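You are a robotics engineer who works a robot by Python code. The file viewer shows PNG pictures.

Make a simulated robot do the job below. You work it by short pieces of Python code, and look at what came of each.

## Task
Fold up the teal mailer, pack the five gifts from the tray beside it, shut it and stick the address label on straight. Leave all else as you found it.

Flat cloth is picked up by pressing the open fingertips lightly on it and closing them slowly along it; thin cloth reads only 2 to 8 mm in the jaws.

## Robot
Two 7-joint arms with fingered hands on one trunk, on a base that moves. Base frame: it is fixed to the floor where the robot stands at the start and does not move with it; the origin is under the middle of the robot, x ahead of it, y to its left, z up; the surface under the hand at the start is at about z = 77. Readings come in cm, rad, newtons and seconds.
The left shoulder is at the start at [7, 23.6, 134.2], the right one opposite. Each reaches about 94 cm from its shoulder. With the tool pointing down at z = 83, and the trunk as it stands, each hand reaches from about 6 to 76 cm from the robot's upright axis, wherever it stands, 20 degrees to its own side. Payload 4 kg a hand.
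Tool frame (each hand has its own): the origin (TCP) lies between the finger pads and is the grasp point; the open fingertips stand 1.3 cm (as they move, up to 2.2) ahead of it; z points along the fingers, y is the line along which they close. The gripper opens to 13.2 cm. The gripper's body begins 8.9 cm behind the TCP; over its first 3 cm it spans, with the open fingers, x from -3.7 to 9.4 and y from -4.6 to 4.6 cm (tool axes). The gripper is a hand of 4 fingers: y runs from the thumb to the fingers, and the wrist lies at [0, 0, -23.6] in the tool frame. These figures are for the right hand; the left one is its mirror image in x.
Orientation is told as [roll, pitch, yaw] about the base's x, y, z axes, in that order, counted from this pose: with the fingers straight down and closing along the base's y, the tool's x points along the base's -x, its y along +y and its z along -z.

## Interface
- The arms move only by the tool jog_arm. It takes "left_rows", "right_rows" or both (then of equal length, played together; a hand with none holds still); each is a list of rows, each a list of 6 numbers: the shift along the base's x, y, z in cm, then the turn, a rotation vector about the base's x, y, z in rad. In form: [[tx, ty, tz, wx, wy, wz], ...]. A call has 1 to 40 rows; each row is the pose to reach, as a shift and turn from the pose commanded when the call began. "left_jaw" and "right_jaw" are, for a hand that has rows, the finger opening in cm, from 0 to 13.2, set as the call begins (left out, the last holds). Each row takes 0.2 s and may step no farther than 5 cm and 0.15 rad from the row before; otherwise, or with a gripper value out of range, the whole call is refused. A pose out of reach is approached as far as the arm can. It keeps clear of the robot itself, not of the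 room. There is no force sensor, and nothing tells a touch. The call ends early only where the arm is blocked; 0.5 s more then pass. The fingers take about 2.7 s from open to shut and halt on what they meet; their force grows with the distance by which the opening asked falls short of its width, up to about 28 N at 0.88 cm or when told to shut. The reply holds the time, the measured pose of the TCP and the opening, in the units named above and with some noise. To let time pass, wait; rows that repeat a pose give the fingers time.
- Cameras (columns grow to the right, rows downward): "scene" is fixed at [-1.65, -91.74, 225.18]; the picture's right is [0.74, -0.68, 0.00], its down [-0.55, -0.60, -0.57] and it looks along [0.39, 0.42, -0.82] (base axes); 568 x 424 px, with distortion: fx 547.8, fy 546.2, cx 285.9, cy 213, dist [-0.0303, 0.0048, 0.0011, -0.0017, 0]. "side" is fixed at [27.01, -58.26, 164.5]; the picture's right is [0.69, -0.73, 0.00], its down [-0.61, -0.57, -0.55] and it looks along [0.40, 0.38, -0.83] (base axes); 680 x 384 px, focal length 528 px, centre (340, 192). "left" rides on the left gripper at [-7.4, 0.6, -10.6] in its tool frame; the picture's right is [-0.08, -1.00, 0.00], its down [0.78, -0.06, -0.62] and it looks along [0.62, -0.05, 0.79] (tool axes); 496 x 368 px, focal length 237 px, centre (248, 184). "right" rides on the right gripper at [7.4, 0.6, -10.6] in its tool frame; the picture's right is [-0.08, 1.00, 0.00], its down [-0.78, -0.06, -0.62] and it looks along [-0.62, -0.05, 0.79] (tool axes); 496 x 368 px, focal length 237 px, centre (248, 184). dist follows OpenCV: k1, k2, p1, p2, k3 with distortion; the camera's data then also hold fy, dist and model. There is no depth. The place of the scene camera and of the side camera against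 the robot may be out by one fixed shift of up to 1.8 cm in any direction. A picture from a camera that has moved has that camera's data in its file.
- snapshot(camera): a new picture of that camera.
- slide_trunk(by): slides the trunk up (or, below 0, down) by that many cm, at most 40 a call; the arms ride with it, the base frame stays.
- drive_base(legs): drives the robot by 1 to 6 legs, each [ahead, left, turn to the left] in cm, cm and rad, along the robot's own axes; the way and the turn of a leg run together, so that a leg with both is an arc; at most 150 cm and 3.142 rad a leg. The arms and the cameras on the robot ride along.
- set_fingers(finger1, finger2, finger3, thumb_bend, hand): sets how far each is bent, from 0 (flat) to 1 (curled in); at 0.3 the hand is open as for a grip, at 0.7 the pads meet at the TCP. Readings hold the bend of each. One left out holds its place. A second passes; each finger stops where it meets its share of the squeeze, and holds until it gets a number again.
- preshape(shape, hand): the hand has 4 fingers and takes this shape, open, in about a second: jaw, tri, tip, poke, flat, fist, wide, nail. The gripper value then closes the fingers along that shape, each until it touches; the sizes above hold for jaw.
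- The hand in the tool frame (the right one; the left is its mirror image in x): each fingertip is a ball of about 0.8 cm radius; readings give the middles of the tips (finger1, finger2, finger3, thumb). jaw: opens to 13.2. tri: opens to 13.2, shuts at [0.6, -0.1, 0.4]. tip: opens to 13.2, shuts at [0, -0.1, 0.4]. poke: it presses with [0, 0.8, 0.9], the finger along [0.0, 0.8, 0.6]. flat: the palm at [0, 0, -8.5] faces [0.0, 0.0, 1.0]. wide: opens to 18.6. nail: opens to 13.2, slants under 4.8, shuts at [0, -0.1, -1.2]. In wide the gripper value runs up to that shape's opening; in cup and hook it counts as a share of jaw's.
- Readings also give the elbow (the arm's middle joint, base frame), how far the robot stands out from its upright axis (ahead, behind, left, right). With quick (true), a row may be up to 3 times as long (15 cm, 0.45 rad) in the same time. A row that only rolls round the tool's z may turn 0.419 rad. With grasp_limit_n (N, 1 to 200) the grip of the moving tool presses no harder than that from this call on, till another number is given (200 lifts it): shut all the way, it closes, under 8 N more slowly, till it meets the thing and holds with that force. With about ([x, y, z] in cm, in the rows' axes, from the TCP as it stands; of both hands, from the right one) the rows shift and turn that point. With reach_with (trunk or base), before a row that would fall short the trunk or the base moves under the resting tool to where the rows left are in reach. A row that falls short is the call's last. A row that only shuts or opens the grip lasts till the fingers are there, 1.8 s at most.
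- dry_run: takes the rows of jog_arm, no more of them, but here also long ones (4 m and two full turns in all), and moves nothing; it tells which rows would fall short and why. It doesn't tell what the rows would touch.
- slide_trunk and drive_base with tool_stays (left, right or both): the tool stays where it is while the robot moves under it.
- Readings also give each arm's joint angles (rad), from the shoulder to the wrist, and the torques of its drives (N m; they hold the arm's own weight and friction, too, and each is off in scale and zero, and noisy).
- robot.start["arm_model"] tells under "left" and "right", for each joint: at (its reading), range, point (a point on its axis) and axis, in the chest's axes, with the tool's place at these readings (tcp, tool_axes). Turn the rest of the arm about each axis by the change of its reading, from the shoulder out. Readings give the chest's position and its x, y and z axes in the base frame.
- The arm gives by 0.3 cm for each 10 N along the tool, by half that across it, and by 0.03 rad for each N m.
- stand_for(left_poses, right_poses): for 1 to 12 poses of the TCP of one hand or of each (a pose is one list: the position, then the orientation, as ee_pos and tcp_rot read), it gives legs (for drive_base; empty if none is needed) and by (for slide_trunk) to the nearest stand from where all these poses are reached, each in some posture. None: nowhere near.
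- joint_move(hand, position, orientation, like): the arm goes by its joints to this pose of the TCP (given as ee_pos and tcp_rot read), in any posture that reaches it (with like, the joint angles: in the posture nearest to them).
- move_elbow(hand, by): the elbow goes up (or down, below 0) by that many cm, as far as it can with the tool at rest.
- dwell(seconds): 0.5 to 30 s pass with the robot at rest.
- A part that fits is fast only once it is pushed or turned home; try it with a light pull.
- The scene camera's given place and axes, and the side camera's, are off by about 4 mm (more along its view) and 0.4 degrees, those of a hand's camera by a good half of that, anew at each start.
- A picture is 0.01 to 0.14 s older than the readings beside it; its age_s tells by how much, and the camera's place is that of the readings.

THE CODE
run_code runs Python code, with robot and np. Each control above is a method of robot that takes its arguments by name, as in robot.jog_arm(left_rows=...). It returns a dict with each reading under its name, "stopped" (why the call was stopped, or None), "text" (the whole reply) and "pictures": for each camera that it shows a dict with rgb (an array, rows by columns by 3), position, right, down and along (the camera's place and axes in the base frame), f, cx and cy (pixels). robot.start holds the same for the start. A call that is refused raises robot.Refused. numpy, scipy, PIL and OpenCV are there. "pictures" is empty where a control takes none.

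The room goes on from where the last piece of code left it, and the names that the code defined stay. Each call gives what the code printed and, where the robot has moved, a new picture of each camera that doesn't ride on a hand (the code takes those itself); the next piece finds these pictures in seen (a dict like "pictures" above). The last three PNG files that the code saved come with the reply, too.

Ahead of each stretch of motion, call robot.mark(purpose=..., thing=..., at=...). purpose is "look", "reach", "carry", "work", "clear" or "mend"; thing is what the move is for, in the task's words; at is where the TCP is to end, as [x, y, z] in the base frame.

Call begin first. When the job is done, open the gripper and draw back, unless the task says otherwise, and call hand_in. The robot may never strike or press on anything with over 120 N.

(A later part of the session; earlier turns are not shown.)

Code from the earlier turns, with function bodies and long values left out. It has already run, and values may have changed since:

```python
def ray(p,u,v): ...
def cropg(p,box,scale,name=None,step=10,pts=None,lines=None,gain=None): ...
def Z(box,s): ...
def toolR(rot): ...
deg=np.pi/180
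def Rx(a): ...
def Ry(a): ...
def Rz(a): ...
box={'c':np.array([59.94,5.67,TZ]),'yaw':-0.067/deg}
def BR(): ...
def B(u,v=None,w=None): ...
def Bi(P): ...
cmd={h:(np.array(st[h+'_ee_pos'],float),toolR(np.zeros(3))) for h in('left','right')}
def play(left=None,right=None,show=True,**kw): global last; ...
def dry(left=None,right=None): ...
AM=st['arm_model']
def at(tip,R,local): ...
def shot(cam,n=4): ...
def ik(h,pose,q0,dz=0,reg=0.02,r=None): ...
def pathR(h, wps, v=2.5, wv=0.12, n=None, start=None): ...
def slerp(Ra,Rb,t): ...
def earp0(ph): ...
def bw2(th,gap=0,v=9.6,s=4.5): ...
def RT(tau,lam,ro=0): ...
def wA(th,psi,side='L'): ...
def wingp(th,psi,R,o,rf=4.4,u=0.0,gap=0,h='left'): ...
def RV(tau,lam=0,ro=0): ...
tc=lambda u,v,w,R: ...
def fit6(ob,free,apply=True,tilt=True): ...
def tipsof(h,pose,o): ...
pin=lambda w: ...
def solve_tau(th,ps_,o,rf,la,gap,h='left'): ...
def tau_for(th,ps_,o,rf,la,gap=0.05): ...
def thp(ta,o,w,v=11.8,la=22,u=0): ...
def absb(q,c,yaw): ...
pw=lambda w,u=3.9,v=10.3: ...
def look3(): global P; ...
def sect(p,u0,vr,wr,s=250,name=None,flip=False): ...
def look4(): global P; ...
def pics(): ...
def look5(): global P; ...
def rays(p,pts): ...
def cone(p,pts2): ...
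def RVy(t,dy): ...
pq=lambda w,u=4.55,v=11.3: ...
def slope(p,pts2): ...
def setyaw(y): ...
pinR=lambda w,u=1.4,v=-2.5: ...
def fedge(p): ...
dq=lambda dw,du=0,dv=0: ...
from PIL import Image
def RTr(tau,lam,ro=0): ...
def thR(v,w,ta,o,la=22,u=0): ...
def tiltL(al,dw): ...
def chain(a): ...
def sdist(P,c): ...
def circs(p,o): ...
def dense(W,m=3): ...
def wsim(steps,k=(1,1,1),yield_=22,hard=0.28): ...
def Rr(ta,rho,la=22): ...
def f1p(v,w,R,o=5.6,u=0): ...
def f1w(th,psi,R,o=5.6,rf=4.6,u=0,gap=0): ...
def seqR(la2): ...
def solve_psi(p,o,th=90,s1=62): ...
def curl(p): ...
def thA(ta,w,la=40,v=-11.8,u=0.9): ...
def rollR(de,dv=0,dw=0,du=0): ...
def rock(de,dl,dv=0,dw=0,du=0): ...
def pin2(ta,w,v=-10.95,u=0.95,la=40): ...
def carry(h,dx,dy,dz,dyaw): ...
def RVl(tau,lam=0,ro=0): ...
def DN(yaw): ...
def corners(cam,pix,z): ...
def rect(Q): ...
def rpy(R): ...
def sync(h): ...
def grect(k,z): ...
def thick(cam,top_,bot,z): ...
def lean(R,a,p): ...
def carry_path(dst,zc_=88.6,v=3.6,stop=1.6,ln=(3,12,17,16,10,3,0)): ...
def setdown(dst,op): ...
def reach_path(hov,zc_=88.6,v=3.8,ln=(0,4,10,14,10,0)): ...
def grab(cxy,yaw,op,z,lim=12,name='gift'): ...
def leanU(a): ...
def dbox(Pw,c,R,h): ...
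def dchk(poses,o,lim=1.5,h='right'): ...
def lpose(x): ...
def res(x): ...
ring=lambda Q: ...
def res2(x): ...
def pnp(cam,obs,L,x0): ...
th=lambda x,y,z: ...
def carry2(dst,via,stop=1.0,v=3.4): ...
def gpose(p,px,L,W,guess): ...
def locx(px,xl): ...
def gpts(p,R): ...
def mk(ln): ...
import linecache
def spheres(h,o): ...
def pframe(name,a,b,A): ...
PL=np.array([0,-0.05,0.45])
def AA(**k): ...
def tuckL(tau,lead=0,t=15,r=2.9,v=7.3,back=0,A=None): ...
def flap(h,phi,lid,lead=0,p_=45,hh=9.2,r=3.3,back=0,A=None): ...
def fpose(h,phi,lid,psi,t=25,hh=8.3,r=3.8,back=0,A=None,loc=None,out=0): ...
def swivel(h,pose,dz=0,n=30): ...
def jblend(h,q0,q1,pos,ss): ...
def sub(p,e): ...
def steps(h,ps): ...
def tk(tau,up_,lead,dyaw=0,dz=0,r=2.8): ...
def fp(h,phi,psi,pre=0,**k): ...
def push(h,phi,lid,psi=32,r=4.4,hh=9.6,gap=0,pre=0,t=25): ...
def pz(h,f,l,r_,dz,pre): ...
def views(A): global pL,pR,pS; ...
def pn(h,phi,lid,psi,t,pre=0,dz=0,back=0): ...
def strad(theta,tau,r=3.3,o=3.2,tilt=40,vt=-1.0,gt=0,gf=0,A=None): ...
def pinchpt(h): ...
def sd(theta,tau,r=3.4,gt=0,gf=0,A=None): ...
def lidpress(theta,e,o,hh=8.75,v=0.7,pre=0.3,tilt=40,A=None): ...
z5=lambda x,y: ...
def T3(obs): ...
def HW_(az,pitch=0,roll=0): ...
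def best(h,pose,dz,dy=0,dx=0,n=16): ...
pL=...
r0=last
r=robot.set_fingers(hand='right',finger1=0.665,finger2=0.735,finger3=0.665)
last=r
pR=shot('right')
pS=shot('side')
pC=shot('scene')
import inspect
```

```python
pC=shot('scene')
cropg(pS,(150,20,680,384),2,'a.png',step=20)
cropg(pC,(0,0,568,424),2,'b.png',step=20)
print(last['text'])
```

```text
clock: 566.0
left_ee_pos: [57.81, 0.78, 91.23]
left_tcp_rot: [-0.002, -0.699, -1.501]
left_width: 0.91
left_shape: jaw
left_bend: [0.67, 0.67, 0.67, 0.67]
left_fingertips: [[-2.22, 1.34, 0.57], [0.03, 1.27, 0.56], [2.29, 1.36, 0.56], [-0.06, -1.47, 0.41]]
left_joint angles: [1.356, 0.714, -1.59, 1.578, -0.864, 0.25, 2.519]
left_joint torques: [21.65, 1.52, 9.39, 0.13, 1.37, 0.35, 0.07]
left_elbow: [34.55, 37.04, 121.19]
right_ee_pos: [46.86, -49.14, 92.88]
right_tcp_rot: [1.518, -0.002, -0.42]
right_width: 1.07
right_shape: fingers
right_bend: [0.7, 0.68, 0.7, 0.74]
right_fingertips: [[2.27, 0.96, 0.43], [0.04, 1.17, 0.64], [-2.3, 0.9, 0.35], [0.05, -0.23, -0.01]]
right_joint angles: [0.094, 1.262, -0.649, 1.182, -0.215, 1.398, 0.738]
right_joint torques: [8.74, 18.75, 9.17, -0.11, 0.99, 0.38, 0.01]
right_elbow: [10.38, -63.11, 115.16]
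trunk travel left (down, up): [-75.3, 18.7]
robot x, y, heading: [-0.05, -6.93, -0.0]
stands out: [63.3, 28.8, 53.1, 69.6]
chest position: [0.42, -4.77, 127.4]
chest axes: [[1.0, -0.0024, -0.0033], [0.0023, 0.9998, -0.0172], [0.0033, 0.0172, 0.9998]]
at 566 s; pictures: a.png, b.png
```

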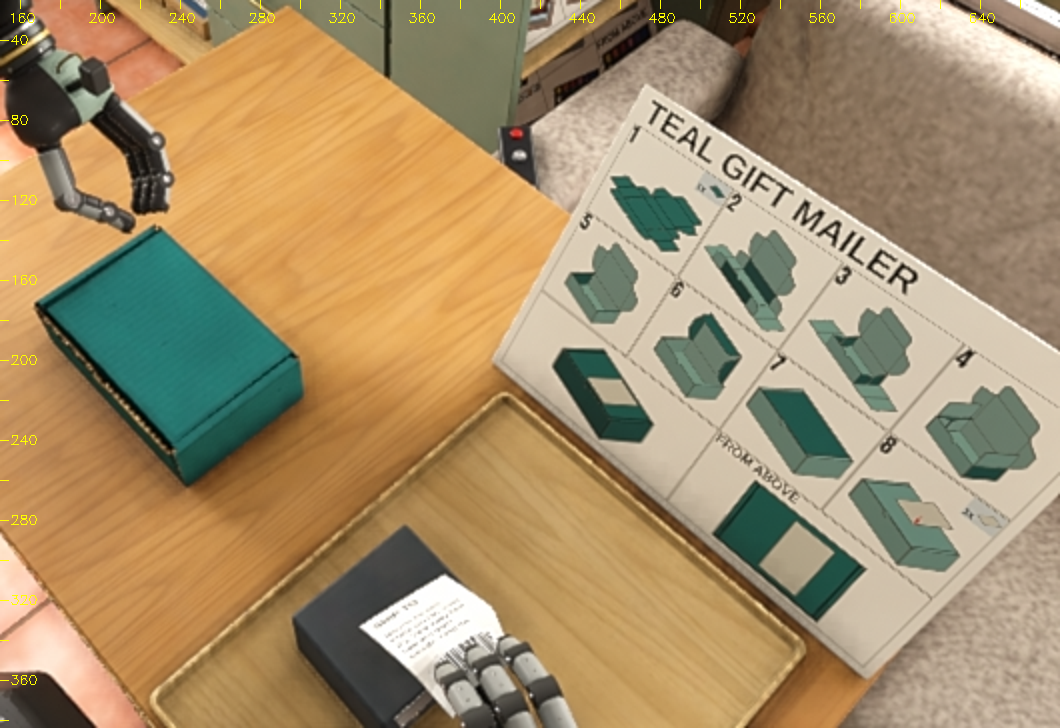

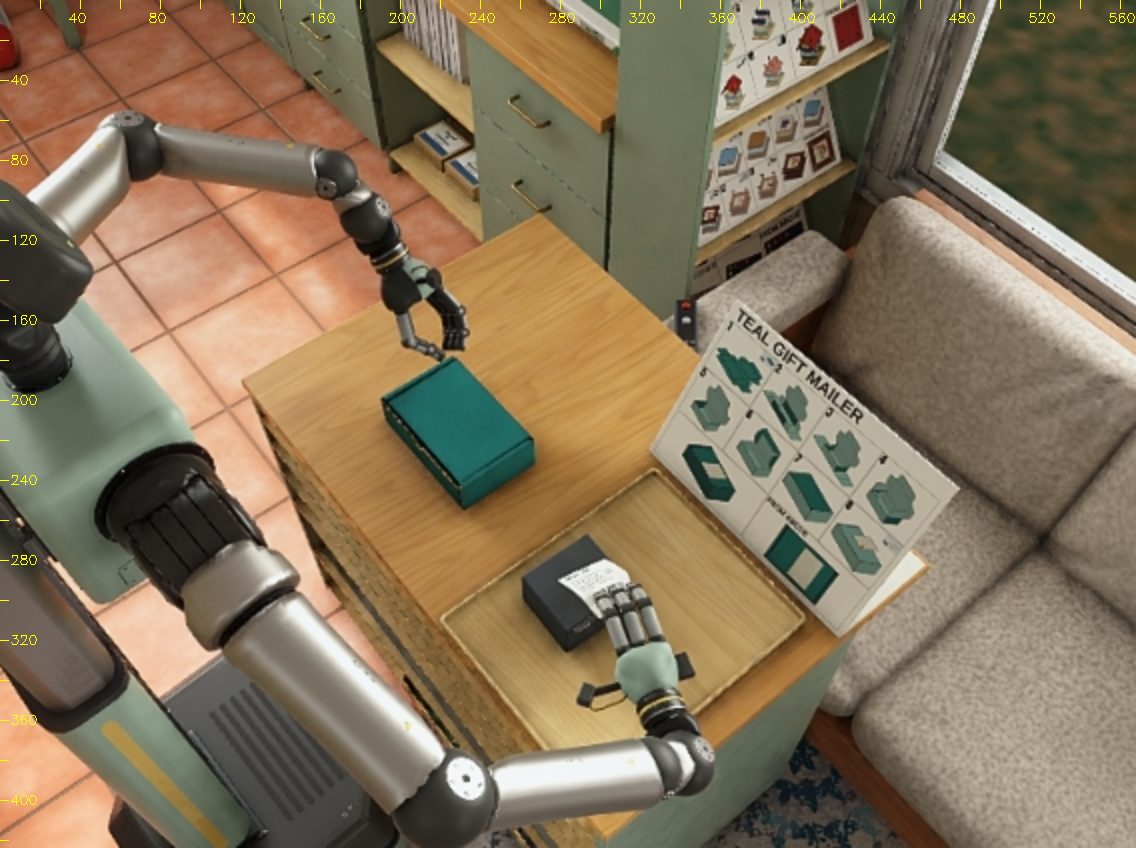

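```python
cropg(pS,(310,280,430,384),9,'a.png',step=10)
cropg(pC,(265,265,335,325),14,'b.png',step=5)
cropg(pR,(150,20,310,240),5,'c.png',step=10,gain=0.8)
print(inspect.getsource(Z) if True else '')
```

```text
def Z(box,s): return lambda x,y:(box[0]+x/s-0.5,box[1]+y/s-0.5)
at 566 s; pictures: a.png, b.png, c.png
```

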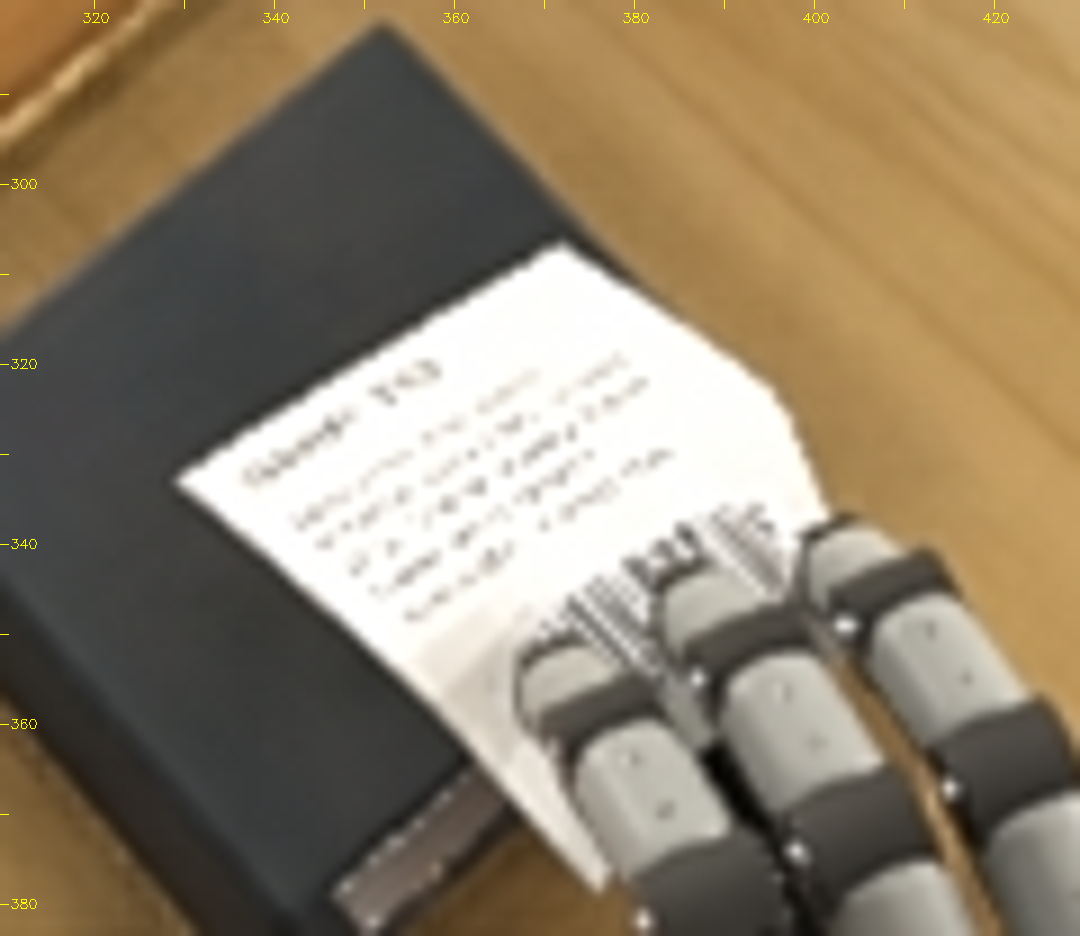

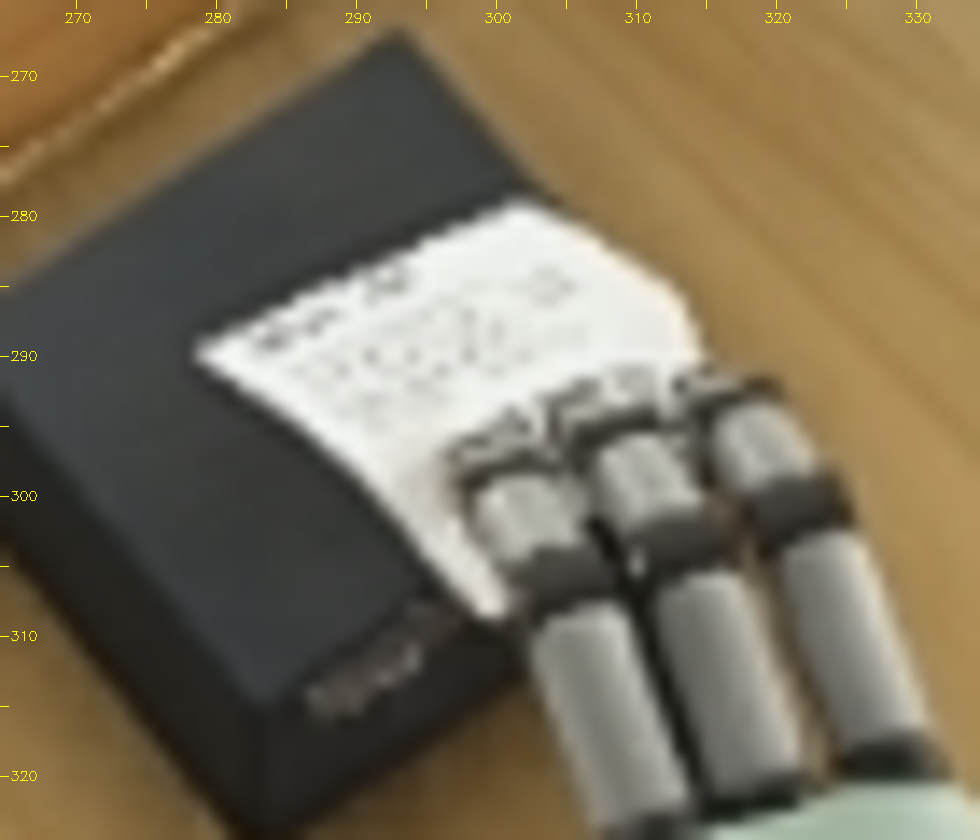

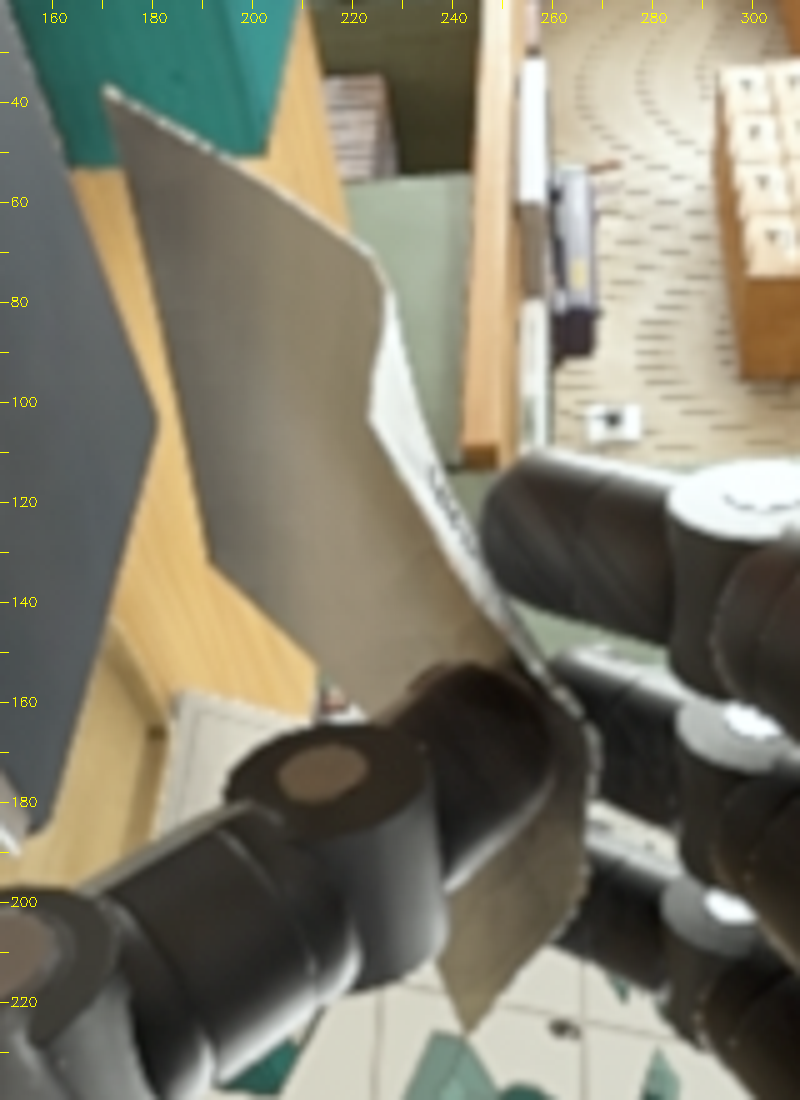

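```python
zs=Z((310,280),9); zc=Z((265,265),14); zh=Z((150,20),5)
pr=np.array(last['right_ee_pos']); Rr=toolR(last['right_tcp_rot'])
out={}
for nm,ob in dict(FL=[(pS,zs(174,482),1),(pC,zc(192,353),1),(pR,zh(103,84),0.7)],
                  FR=[(pS,zs(561,240),1),(pC,zc(520,200),1),(pR,zh(208,562),0.7)],
                  NL=[(pS,zs(602,895),1),(pC,zc(497,620),1),(pR,zh(367,417),0.7)]).items():
    x,f=T3(ob); out[nm]=x; print(nm,x.round(2),'tool',((x-pr)@Rr).round(2),f)
d=out['FR']-out['FL']; print(np.linalg.norm(d),np.degrees(np.arctan2(d[1],d[0]))+90)
print(np.linalg.norm(out['FL']-out['NL']))
```

```text
FL [ 44.79 -39.82  87.74] tool [ 5.7  -4.72  7.93] [ 1.  -0.4  0.3  0.1 -0.1 -0.6]
FR [ 52.32 -41.56  87.1 ] tool [-1.88 -5.29  9.44] [ 0.2  0.1  0.7 -0.  -0.  -0.5]
NL [ 42.62 -48.92  92.33] tool [ 3.96 -0.62 -1.5 ] [-8.8  0.2 -4.4  1.   0.5  4.3]
7.758474225781055 77.0248217379309
10.422098819732398
at 566 s; pictures: none, as the robot has not moved
```

```python
LFL=(out['FL']-pr)@Rr; LFR=(out['FR']-pr)@Rr; LM=(LFL+LFR)/2; PIN=np.array([0.05,0.5,0.33])
def RH(p,dyaw=0,droll=0,b=None):
    b=(LFL-LFR) if b is None else np.array(b,float); b=b/np.linalg.norm(b)
    a=np.array([0,0,1.])-b*b[2]; a/=np.linalg.norm(a); n=np.cross(a,b)
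    Lt=np.stack([a,b,n],1)   # columns in tool
    return BR()@Rz(dyaw)@Rx(droll)@Ry(p)@Lt.T
def boxclear(h,pose,o):
    nm,S=spheres(h,o); P=Bi(pose[0]+S[:,:3]@pose[1].T)
    dd=np.stack([np.maximum(0,np.maximum(P[:,0]-7.15,-7.5-P[:,0])),np.maximum(0,np.abs(P[:,1])-10.7),np.maximum(0,P[:,2]-6.8)],1)
    d=np.linalg.norm(dd,axis=1)-S[:,3]; i=d.argmin(); t=(P[:,2]-S[:,3]); j=t.argmin()
    return nm[i],round(d[i],2),'table',nm[j],round(t[j],1)
def hh(p1,o1,p2,o2):
    n1,S1=spheres('right',o1); n2,S2=spheres('left',o2)
    D=np.linalg.norm((p1[0]+S1[:,:3]@p1[1].T)[:,None]-(p2[0]+S2[:,:3]@p2[1].T)[None],axis=2)-S1[:,3:4]-S2[:,3][None]; i,j=np.unravel_index(D.argmin(),D.shape)
    return n1[i],n2[j],round(D[i,j],2)
print(Ry(10)@[1,0,0])
for p in (0,5,10,15,20,25,30):
    R=RH(p); e=(BR().T@R@(LM-PIN))
    print(p,'edge rel pinch',e.round(2),[ (hgt,)+boxclear('right',at(B(-3.4,-2,6.75+hgt),R,PIN),0)[:2] for hgt in (5.5,4.5,3.5,2.8)])
qr=np.array(last['right_joint angles']); ql=np.array(last['left_joint angles'])
for p,hgt in((3,8),(5,5.8),(12,4.5),(18,3.6)):
    ps=at(B(-3.2,-2,6.75+hgt),RH(p),PIN); q,e,el=ik('right',ps,np.array([-0.21,-0.15,-0.9,1.76,1.2,-0.13,-0.25])); lo,hi=np.array(AM['right']['range']).T
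    print(p,q.round(2),round(e,2),np.minimum(q-lo,hi-q).min().round(2),el.round(0))
print(AM['right']['range'],AM['left']['range'])
for tau,lam in((90,-3.7),(80,-3.7),(70,-3.7),(60,-3.7),(90,20),(90,86)):
    ps=(B(4.5,-2,8.1),RVl(tau,lam)); q,e,el=ik('left',ps,ql); lo,hi=np.array(AM['left']['range']).T
    print(tau,lam,q.round(2),round(e,2),np.minimum(q-lo,hi-q).min().round(2),el.round(0),hh(at(B(-3.4,-2,6.75+3.6),RH(18),PIN),0,ps,1.0))
```

```text
[ 0.985  0.    -0.174]
0 edge rel pinch [ 8.48 -0.23 -5.63] [(5.5, 'thmid', -0.36), (4.5, 'thmid', -0.88), (3.5, 'thmid', -1.1), (2.8, 'thmid', -1.1)]
5 edge rel pinch [ 7.95 -0.23 -6.35] [(5.5, 'thmid', 0.21), (4.5, 'thmid', -0.53), (3.5, 'thmid', -1.04), (2.8, 'thmid', -1.05)]
10 edge rel pinch [ 7.37 -0.23 -7.02] [(5.5, 'thmid', 0.78), (4.5, 'thmid', -0.08), (3.5, 'thmid', -0.72), (2.8, 'thmid', -1.05)]
15 edge rel pinch [ 6.73 -0.23 -7.63] [(5.5, 'thmid', 1.34), (4.5, 'thmid', 0.4), (3.5, 'thmid', -0.36), (2.8, 'thmid', -1.05)]
20 edge rel pinch [ 6.04 -0.23 -8.19] [(5.5, 'thmid', 1.82), (4.5, 'thmid', 0.9), (3.5, 'thmid', -0.01), (2.8, 'thmid', -0.7)]
25 edge rel pinch [ 5.3  -0.23 -8.68] [(5.5, 'thmid', 2.32), (4.5, 'thmid', 1.38), (3.5, 'thmid', 0.39), (2.8, 'thmid', -0.29)]
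30 edge rel pinch [ 4.52 -0.23 -9.11] [(5.5, 'thmid', 2.77), (4.5, 'thmid', 1.78), (3.5, 'thmid', 0.8), (2.8, 'thmid', 0.13)]
3 [-0.17 -0.09 -0.96  1.72  1.2   0.07 -0.25] 0.0 0.27 [  3. -23.  94.]
5 [-0.17 -0.09 -0.95  1.68  1.19  0.06 -0.22] 0.0 0.27 [  3. -23.  94.]
12 [-0.18 -0.11 -0.93  1.72  1.19 -0.06 -0.3 ] 0.0 0.27 [  3. -22.  94.]
18 [-0.18 -0.14 -0.91  1.76  1.2  -0.17 -0.38] 0.0 0.26 [  3. -22.  94.]
[[-1.15192, 2.96706], [-0.40143, 2.56563], [-2.56563, 2.56563], [0.03491, 2.51327], [-1.46608, 1.46608], [-2.00713, 2.00713], [-3.00197, 3.00197]] [[-1.15192, 2.96706], [-0.40143, 2.56563], [-2.56563, 2.56563], [0.03491, 2.51327], [-1.46608, 1.46608], [-2.00713, 2.00713], [-3.00197, 3.00197]]
90 -3.7 [ 1.53 -0.09 -1.93  1.   -1.26  0.15  2.56] 0.0 0.21 [ 41.  13. 125.] ('f2tip', 'thmid', 1.6)
80 -3.7 [ 1.5   0.07 -1.85  1.13 -1.16  0.14  2.53] 0.0 0.31 [ 42.  18. 124.] ('f1tip', 'thmid', 1.63)
70 -3.7 [ 1.45  0.2  -1.79  1.21 -1.04  0.18  2.48] 0.0 0.42 [ 41.  23. 122.] ('f1tip', 'thmid', 1.4)
60 -3.7 [ 1.39  0.31 -1.74  1.25 -0.93  0.25  2.42] 0.0 0.53 [ 40.  26. 120.] ('f1tip', 'thmid', 1.26)
90 20 [ 1.49 -0.08 -1.86  0.98 -1.31  0.08  2.94] 0.0 0.07 [ 41.  13. 124.] ('f3tip', 'thmid', 2.1)
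90 86 [ 0.56 -0.31 -0.28  1.24 -0.39 -1.9   2.21] 0.0 0.09 [ 27.   7. 101.] ('f1tip', 'f3mid', 3.58)
at 566 s; pictures: none, as the robot has not moved
```

```python
Rh=RH(4); 
hov=at(B(5.6,-2.0,6.75+1.9),Rh,LM)
print('hover TCP box',Bi(hov[0]).round(2),hov[0].round(2))
p0,R0=cmd['right']
Rm=slerp(R0,Rh,0.55) if 'slerp' in globals() else None
mid=(0.5*(p0+hov[0])+[0,0,1.2],Rm)
ps=pathR('right',[mid,hov],v=2.2,wv=0.075)
print(len(ps),steps('right',ps))
for i in range(0,len(ps),2):
    p=ps[i]; print(i,Bi(p[0]+p[1]@LFL).round(1),Bi(p[0]+p[1]@LFR).round(1),boxclear('right',p,0),hh(p,0,cmd['left'],1.0))
print(hh(hov,0,cmd['left'],1.0))
r=dry(None,ps)
```

```text
hover TCP box [-2.84 -1.8  14.39] [50.53 -8.25 91.49]
23 (0.07542601783687236, 2.148787393663687)
0 [ -6.5 -33.5  10.8] [  1.1 -34.8  10.2] ('f1tip', 31.4, 'table', 'thmid', 10.8) ('f1tip', 'f1tip', 46.76)
2 [ -5.2 -30.2  10.9] [  2.1 -32.5  10.3] ('f1tip', 28.34, 'table', 'thmid', 10.9) ('f1tip', 'f1tip', 43.52)
4 [ -3.7 -26.5  10.9] [  3.2 -29.9  10.4] ('f1tip', 24.7, 'table', 'thmid', 11.1) ('f1tip', 'f1tip', 39.61)
6 [ -2.2 -22.8  10.9] [  4.2 -27.2  10.4] ('f1tip', 21.13, 'table', 'thmid', 11.2) ('f1tip', 'f1tip', 35.68)
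8 [ -0.8 -19.3  10.9] [  4.9 -24.6  10.4] ('f1tip', 17.69, 'table', 'thmid', 11.2) ('f1tip', 'f1tip', 31.74)
10 [  0.5 -15.9  10.8] [  5.4 -21.9  10.5] ('f1tip', 14.5, 'table', 'thmid', 11.3) ('f1tip', 'f1tip', 27.8)
12 [  1.6 -12.6  10.7] [  5.8 -19.1  10.4] ('thmid', 11.69, 'table', 'thmid', 11.2) ('f1tip', 'f1tip', 23.87)
14 [ 2.7 -9.3 10.5] [  6.  -16.3  10.2] ('thmid', 7.68, 'table', 'thmid', 11.0) ('f1tip', 'f1tip', 19.94)
16 [ 3.7 -6.  10.1] [  6.1 -13.4   9.9] ('thmid', 4.37, 'table', 'thmid', 10.7) ('f1tip', 'f1tip', 16.04)
18 [ 4.6 -2.8  9.5] [  6.  -10.4   9.4] ('thmid', 3.34, 'table', 'thmid', 10.1) ('f1tip', 'thtip', 12.15)
20 [5.3 0.4 8.9] [ 5.8 -7.3  8.9] ('thmid', 2.74, 'table', 'thmid', 9.5) ('f1tip', 'thtip', 8.14)
22 [5.6 1.9 8.7] [ 5.6 -5.9  8.7] ('thmid', 2.45, 'table', 'thmid', 9.3) ('f1tip', 'thdist', 6.36)
('f1tip', 'thdist', 6.36)
every row is in reach
right fingertips at the last pose, as now bent (base frame): [[51.8, -5.9, 92.0], [51.4, -8.2, 92.4], [50.6, -10.3, 92.5], [50.7, -8.1, 91.2]]
at 566 s; pictures: scene, side
```

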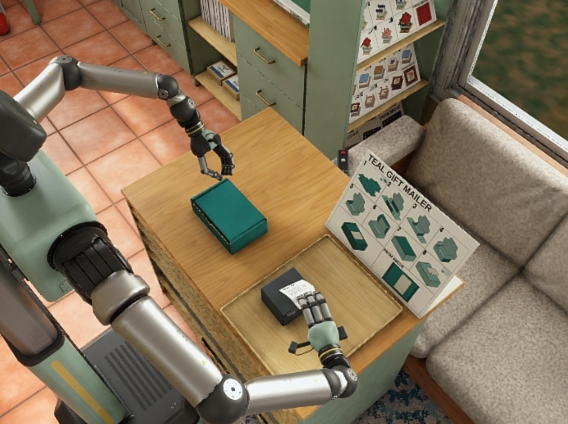

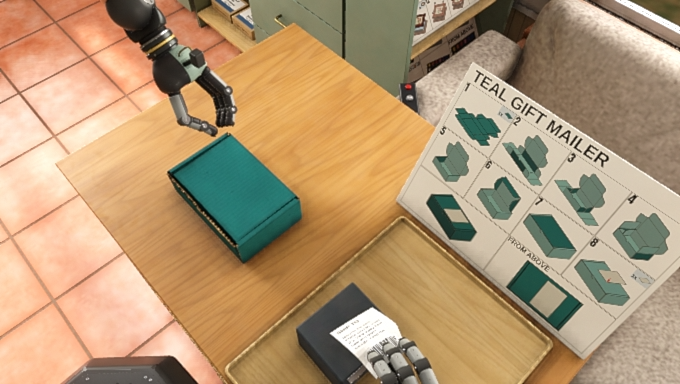

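```python
hov=at(B(5.6,-2.0,6.75+3.0),Rh,LM)
mid=(0.5*(p0+hov[0])+[0,0,1.2],Rm)
ps=pathR('right',[mid,hov],v=2.1,wv=0.07)
robot.mark(purpose='carry',thing='address label',at=[float(x) for x in hov[0]])
r=play(None,ps)
print(r['right_fingertips'],r['right_bend'])
views(None)
```

```text
right pos [50.77 -7.99 92.32] err [ 0.24  0.26 -0.27] roterr [-0.004 -0.001  0.009] w 1.14 box [-2.61 -1.53 15.22]
   q [-0.173, -0.103, -0.934, 1.756, 1.159, 0.052, -0.302] tau [4.52, -8.97, -0.55, 6.09, -0.2, 0.56, 0.05]
['clock: 572.0', "right joints allow a turn about the tool's z of: [0.0, -2.793]"]
[[2.33, 0.95, 0.33], [0.01, 0.97, 0.59], [-2.29, 0.99, 0.42], [0.05, -0.23, -0.01]] [0.69, 0.68, 0.69, 0.74]
at 572 s; pictures: scene, side, a.png, b.png, c.png
```

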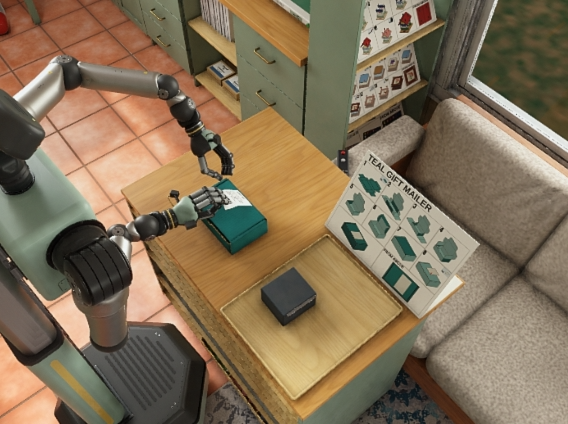

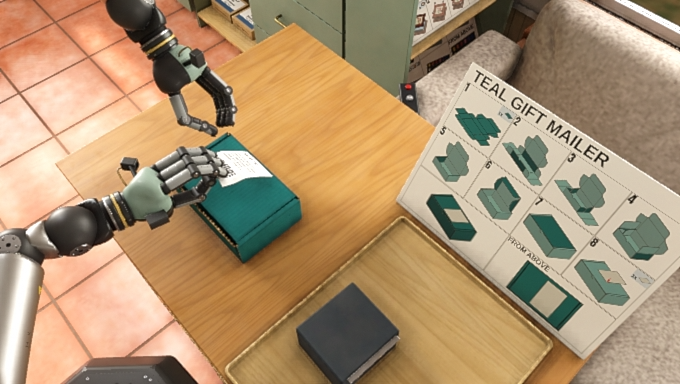

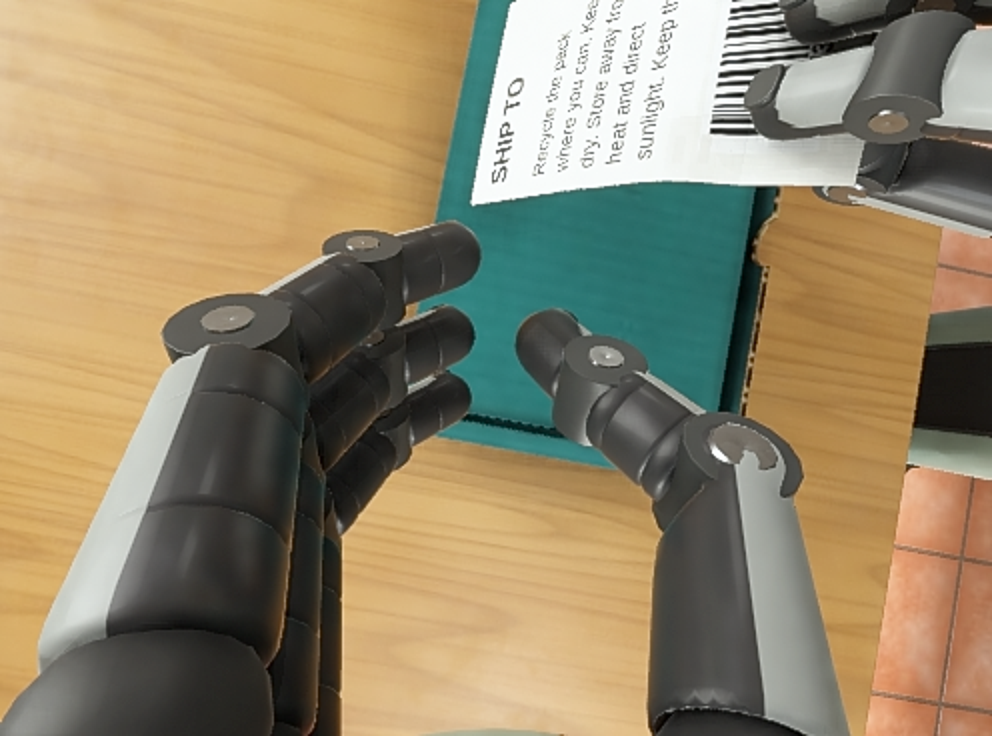

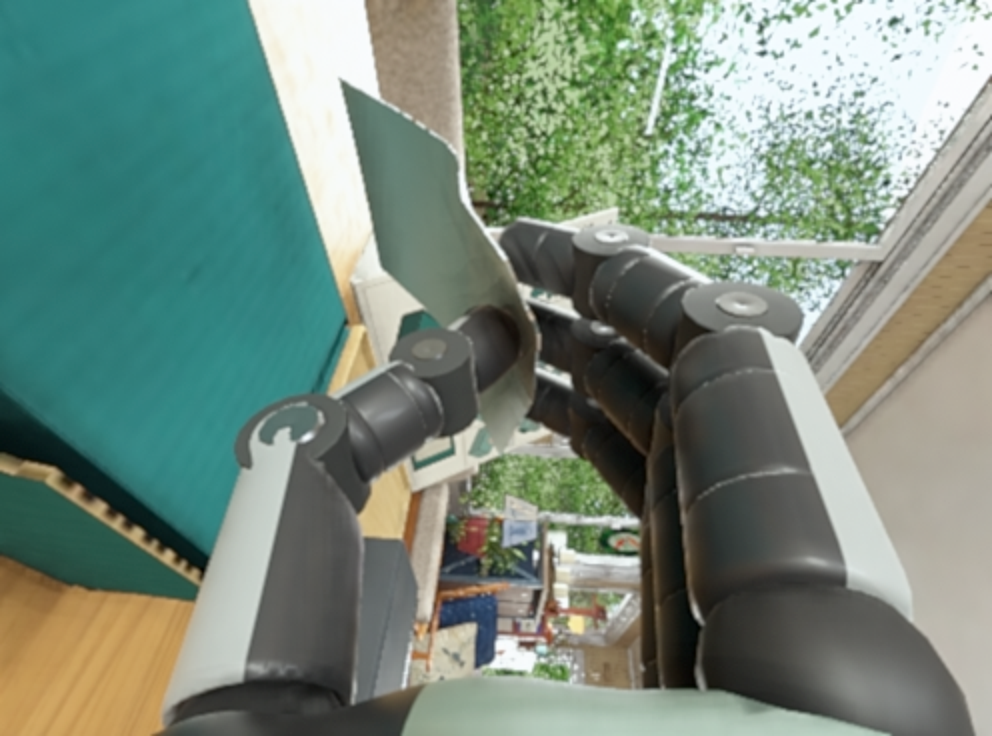

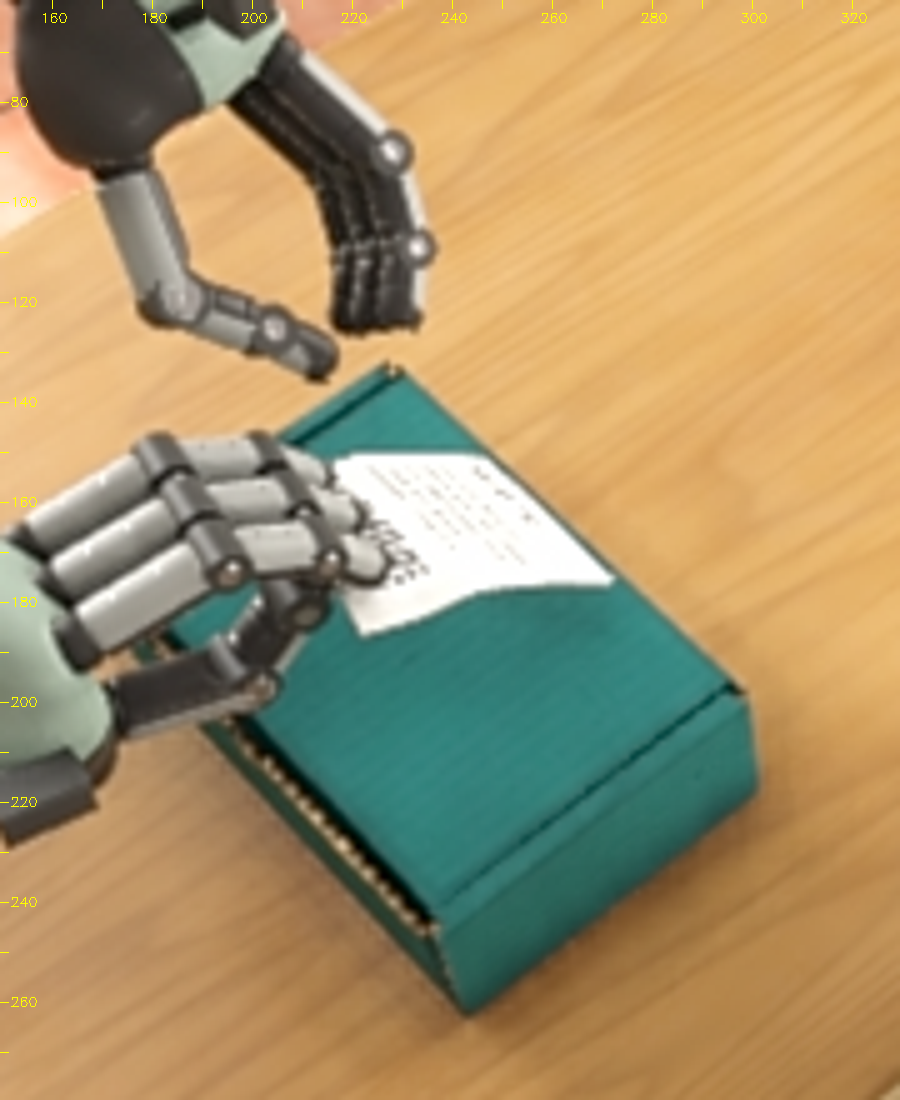

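```python
cropg(pS,(205,135,295,205),12,'a.png',step=10)
cropg(pL,(200,0,450,140),4,'b.png',step=10)
cropg(pR,(110,10,290,240),5,'c.png',step=10,gain=0.8)
```

```text
at 572 s; pictures: a.png, b.png, c.png
```

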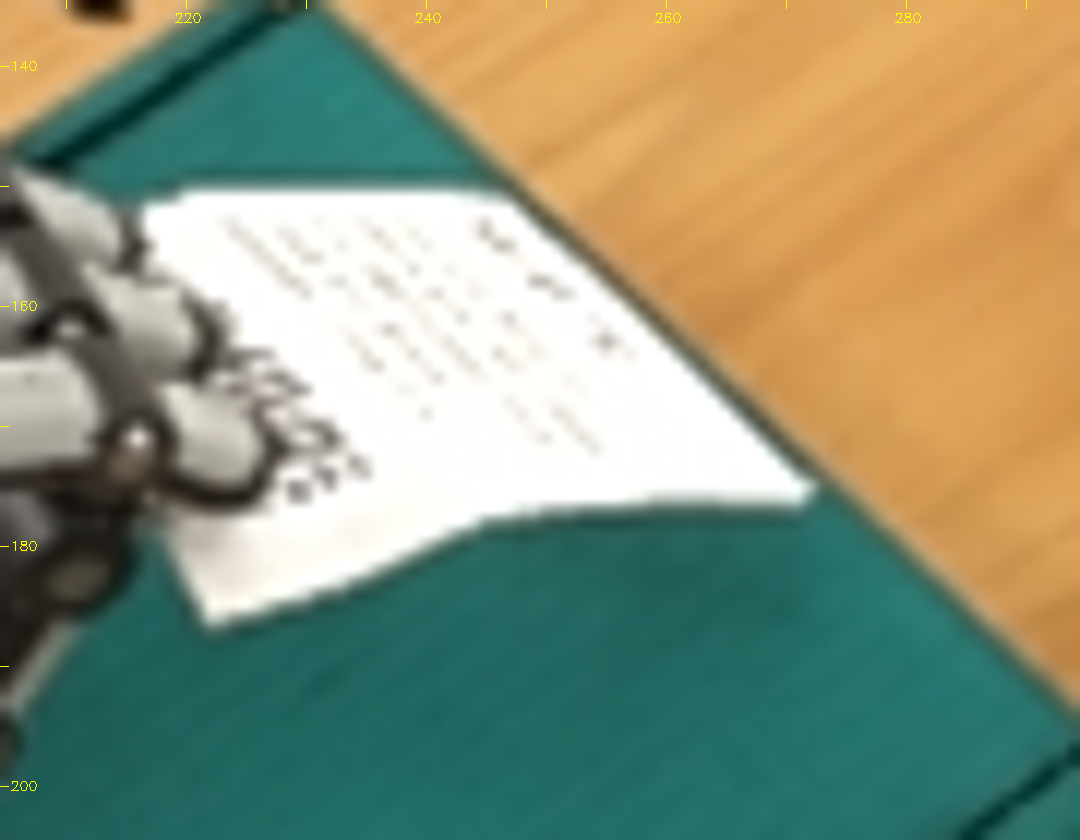

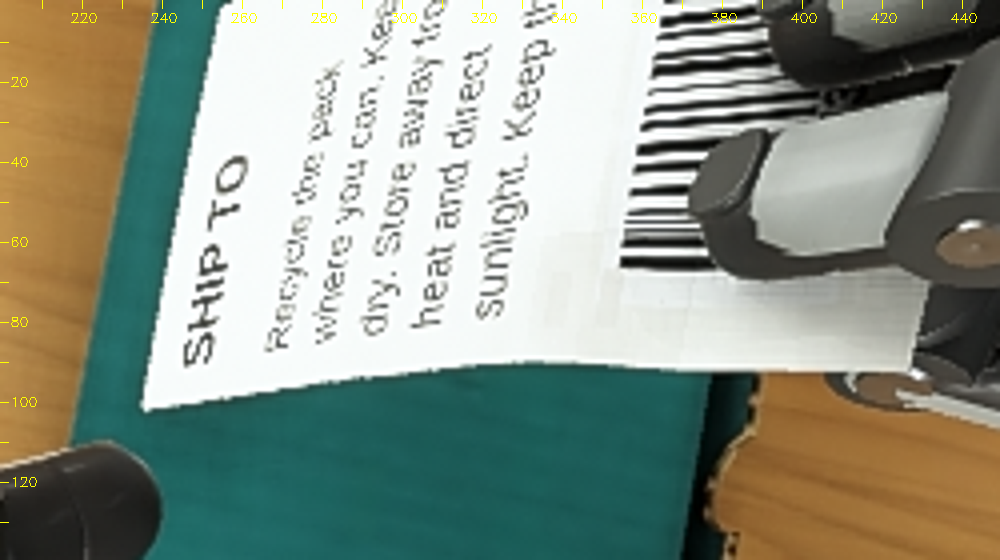

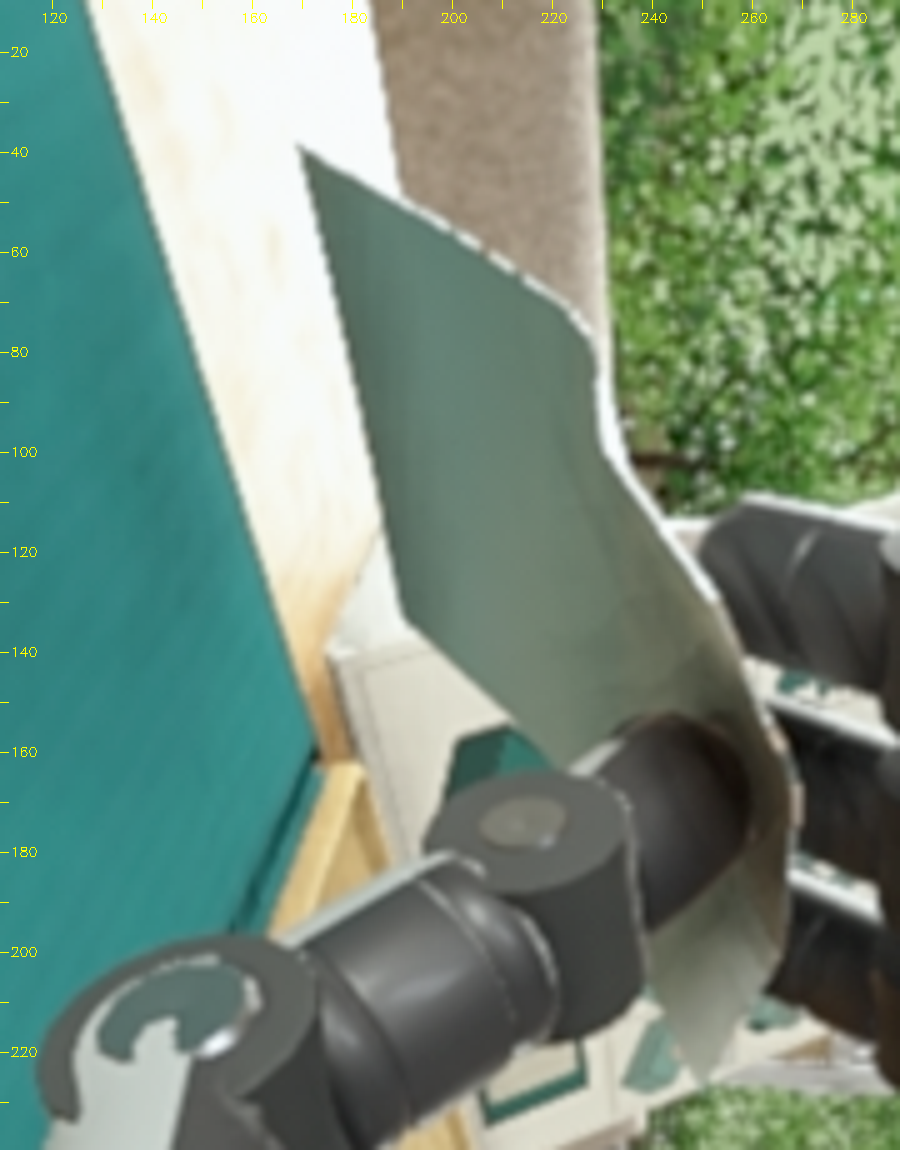

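```python
from scipy.ndimage import map_coordinates
def edge(p,a,b,chan,half=3,n=30):
    # subpixel straight edge between picture points a,b ; chan: weights on rgb
    im=p['rgb'].astype(float)@np.array(chan,float); a=np.array(a,float); b=np.array(b,float); d=(b-a)/np.linalg.norm(b-a); nn=np.array([-d[1],d[0]])
    s=np.linspace(-half,half,int(half*8)+1); P=[]
    for t in np.linspace(0.06,0.94,n):
        c=a+t*(b-a); pr_=np.mean([map_coordinates(im,[(c+k*d)[1]+s*nn[1],(c+k*d)[0]+s*nn[0]],order=1,mode='nearest') for k in(-.5,0,.5)],0)
        g=np.abs(np.gradient(pr_)); g=np.maximum(g-0.4*g.max(),0); P.append(c+nn*(g@s)/g.sum())
    P=np.array(P); c=P.mean(0); U,S_,Vt=np.linalg.svd(P-c); d=Vt[0]*np.sign(Vt[0]@d); res=(P-c)@Vt[1]
    return c+d*((a-c)@d),c+d*((b-c)@d),round(float(res.std()),2)
def plane(p,e):
    n=np.cross(ray(p,*e[0]),ray(p,*e[1])); return n/np.linalg.norm(n),np.array(p['position'])
def line3(pls,v0):
    N=np.array([BR().T@n for n,o in pls]); O=np.array([Bi(o) for n,o in pls]); k=(N*O).sum(1)
    res=[]
    for v in v0:
        x=np.linalg.lstsq(N[:,[0,2]],k-N[:,1]*v,rcond=None)[0]; res.append([x[0],v,x[1]])
    res=np.array(res); d=res[1]-res[0]
    return res.round(2),'yaw',round(np.degrees(np.arctan2(-d[0],d[1])),2),'roll',round(np.degrees(np.arctan2(d[2],d[1])),2),(N@res.T-k[:,None]).round(2).tolist()
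zs=Z((205,135),12); zl=Z((200,0),4); zh=Z((110,10),5)
eL=edge(pL,zl(142,412),zl(218,8),(1,0,0)); eR=edge(pR,zh(297,143),zh(402,615),(1,0,0)); eS=edge(pS,zs(505,192),zs(820,487),(0,0,1),half=1.75)
hL=edge(pL,zl(72,435),zl(150,5),(1,0,0)); hR=edge(pR,zh(85,0),zh(312,740),(1,0,0)); hS=edge(pS,zs(335,10),zs(1070,705),(1,0,-1),half=1.75)
print(eL[2],eR[2],eS[2],hL[2],hR[2],hS[2])
for nm,ee in(('label',(eL,eR,eS)),('hinge',(hL,hR,hS))):
    pl=[plane(p,e) for p,e in zip((pL,pR,pS),ee)]
    print(nm,line3(pl,(-5.9,1.9))); print('  L+R',line3(pl[:2],(-5.9,1.9))[:5]); print('  S+R',line3(pl[1:],(-5.9,1.9))[:5])
pr=np.array(last['right_ee_pos']); Rr=toolR(last['right_tcp_rot'])
cor={}
for nm,ob in dict(FL=[(pS,zs(505,190),1),(pL,zl(142,412),1),(pR,zh(297,143),1)],FR=[(pS,zs(825,495),1),(pR,zh(402,617),1)],NL=[(pL,zl(910,373),1),(pR,zh(600,450),1)],NR=[(pS,zs(207,632),1),(pR,zh(705,1088),1)]).items():
    x,f=T3(ob); cor[nm]=x; print(nm,Bi(x).round(2),'tool',((x-pr)@Rr).round(2),f)
```

```text
0.2 0.23 0.13 0.08 0.07 0.19
label (array([[ 5.63, -5.9 ,  9.52],
       [ 5.68,  1.9 ,  9.48]]), 'yaw', -0.35, 'roll', -0.26, [[-0.07, -0.1], [-0.03, -0.03], [0.09, 0.12]])
  L+R (array([[ 5.56, -5.9 ,  9.52],
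       [ 5.58,  1.9 ,  9.48]]), 'yaw', -0.16, 'roll', -0.26)
  S+R (array([[ 5.75, -5.9 ,  9.45],
       [ 5.84,  1.9 ,  9.39]]), 'yaw', -0.65, 'roll', -0.44)
hinge (array([[ 7.16, -5.9 ,  6.4 ],
       [ 7.16,  1.9 ,  6.4 ]]), 'yaw', -0.05, 'roll', -0.01, [[-0.05, -0.05], [-0.02, -0.02], [0.06, 0.06]])
  L+R (array([[ 7.11, -5.9 ,  6.41],
       [ 7.11,  1.9 ,  6.41]]), 'yaw', -0.02, 'roll', -0.01)
  S+R (array([[ 7.24, -5.9 ,  6.34],
       [ 7.26,  1.9 ,  6.34]]), 'yaw', -0.11, 'roll', -0.05)
FL [5.5  2.25 9.49] tool [ 5.7  -4.72  7.63] [-0.2  2.1  0.6 -2.  -0.2 -2. ]
FR [ 5.58 -5.48  9.52] tool [-1.86 -5.3   9.15] [-0.1  1.2  0.4 -0.5]
NL [-3.88  2.76 14.99] tool [ 3.99  0.01 -2.03] [-12.4  14.7   9.9  13. ]
NR [-4.04 -5.01 15.52] tool [-3.7  -0.09 -0.77] [-0.1  0.2  0.  -0.1]
at 572 s; pictures: none, as the robot has not moved
```

```python
pin0=Bi(pr+Rr@PIN); print('pinch',pin0.round(2))
errR=pr-cmd['right'][0]; errL=np.array(last['left_ee_pos'])-cmd['left'][0]; print(errR.round(2),errL.round(2))
LID=6.65
def rp(u,v,w,p):
    P,R=at(B(u,v,w),RH(p),PIN); return (P-errR,R)
vv=pin0[1]-0.38
w1=rp(pin0[0]+0.47,vv,pin0[2]-2.85,4); w2=rp(-2.65,vv,LID+4.6,17)
psR=pathR('right',[w1,w2],v=0.6,wv=0.04)
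for p in psR:
    pa=(p[0]+errR,p[1]); pn=Bi(pa[0]+pa[1]@PIN); print(pn.round(2),'chord',np.linalg.norm(pn-[6.1,-2,LID]).round(2),boxclear('right',pa,0))
def RP(al,tau=90):
    a=al*deg; R=BR()@np.stack([[0,1.,0],[np.cos(a),0,-np.sin(a)],[-np.sin(a),0,-np.cos(a)]],1)
    return BR()@Rx(-(90-tau))@BR().T@R
F2=np.array([0.03,1.3,0.56])
def lp(u,v,w,al=20,tau=90):
    P,R=at(B(u,v,w),RP(al,tau),F2); return (P-errL,R)
print(np.linalg.det(RP(20)))
ql=np.array(last['left_joint angles']); lo,hi=np.array(AM['left']['range']).T
for al in(10,15,20,25):
  for u,v in((5.2,-2),(-4.7,-2),(5.2,-3.2)):
    ps=lp(u,v,LID+0.8,al); q,e,el=ik('left',ps,ql)
    print(al,u,v,q.round(2),round(e,2),np.minimum(q-lo,hi-q).min().round(2),el.round(0),hh((w2[0]+errR,w2[1]),0,ps,1.0),boxclear('left',ps,1.0)[:2])
```

```text
pinch [-2.24 -1.5  15.69]
[ 0.24  0.26 -0.27] [-0.14  0.16  0.17]
[-2.19 -1.53 15.53] chord 12.16 ('thmid', 3.12, 'table', 'thmid', 9.9)
[-2.07 -1.6  15.05] chord 11.72 ('thmid', 2.65, 'table', 'thmid', 9.4)
[-1.93 -1.71 14.4 ] chord 11.16 ('thmid', 2.0, 'table', 'thmid', 8.8)
[-1.84 -1.79 13.81] chord 10.69 ('thmid', 1.4, 'table', 'thmid', 8.2)
[-1.79 -1.85 13.29] chord 10.31 ('thmid', 0.88, 'table', 'thmid', 7.7)
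[-1.77 -1.88 12.87] chord 10.03 ('thmid', 0.46, 'table', 'thmid', 7.3)
[-1.79 -1.88 12.51] chord 9.83 ('thmid', 0.15, 'table', 'thmid', 6.9)
[-1.87 -1.88 12.18] chord 9.7 ('thmid', -0.07, 'table', 'thmid', 6.7)
[-2.   -1.89 11.87] chord 9.64 ('thmid', -0.19, 'table', 'thmid', 6.6)
[-2.18 -1.89 11.6 ] chord 9.65 ('thmid', -0.2, 'table', 'thmid', 6.6)
[-2.41 -1.89 11.39] chord 9.74 ('thmid', -0.02, 'table', 'thmid', 6.7)
[-2.59 -1.88 11.28] chord 9.84 ('thmid', 0.23, 'table', 'thmid', 6.8)
[-2.65 -1.88 11.25] chord 9.89 ('thmid', 0.33, 'table', 'thmid', 6.8)
1.0000000000000007
10 5.2 -2 [ 1.51 -0.32 -2.21  0.57 -1.3   0.61  2.45] 0.0 0.08 [ 39.   6. 124.] ('f2tip', 'thmid', 1.24) ('f1tip', -0.26)
10 -4.7 -2 [ 1.5  -0.   -1.85  1.28 -1.36  0.17  2.8 ] 0.0 0.11 [ 41.  16. 124.] ('f3prox', 'thprox', -1.51) ('f1tip', -0.26)
10 5.2 -3.2 [ 1.55 -0.36 -2.34  0.62 -1.18  0.73  2.57] 0.0 0.04 [ 39.   5. 125.] ('f2tip', 'thmid', 1.54) ('f1tip', -0.26)
15 5.2 -2 [ 1.54 -0.4  -2.57  0.55 -1.08  1.    2.61] 0.24 0.0 [ 38.   4. 124.] ('f2tip', 'thmid', 1.89) ('f1tip', -0.26)
15 -4.7 -2 [ 1.5  -0.05 -1.88  1.15 -1.39  0.29  2.71] 0.0 0.08 [ 41.  14. 124.] ('f3prox', 'thprox', -1.43) ('f1tip', -0.26)
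15 5.2 -3.2 [ 1.57 -0.4  -2.57  0.6  -1.01  0.99  2.7 ] 0.5 0.0 [ 38.   4. 125.] ('f2tip', 'thmid', 2.15) ('f1tip', -0.26)
20 5.2 -2 [ 1.55 -0.38 -2.57  0.55 -1.07  1.04  2.61] 1.53 0.0 [ 38.   4. 124.] ('f2tip', 'thmid', 2.45) ('f1tip', -0.26)
20 -4.7 -2 [ 1.5  -0.12 -1.95  0.99 -1.42  0.44  2.61] 0.0 0.05 [ 41.  12. 124.] ('f3prox', 'thprox', -1.37) ('f1tip', -0.26)
20 5.2 -3.2 [ 1.54 -0.4  -2.57  0.55 -1.05  1.04  2.64] 1.74 0.0 [ 38.   4. 124.] ('f2tip', 'thmid', 2.68) ('f1tip', -0.26)
25 5.2 -2 [ 1.55 -0.36 -2.57  0.57 -1.05  1.09  2.62] 2.83 0.0 [ 39.   5. 124.] ('f2tip', 'thmid', 3.0) ('f1tip', -0.26)
25 -4.7 -2 [ 1.53 -0.23 -2.13  0.83 -1.4   0.69  2.52] 0.0 0.07 [ 40.   9. 124.] ('f3mid', 'thprox', -1.39) ('f1tip', -0.26)
25 5.2 -3.2 [ 1.55 -0.38 -2.57  0.57 -1.03  1.09  2.65] 3.02 0.0 [ 38.   5. 124.] ('f2tip', 'thmid', 3.21) ('f1tip', -0.26)
at 572 s; pictures: none, as the robot has not moved
```

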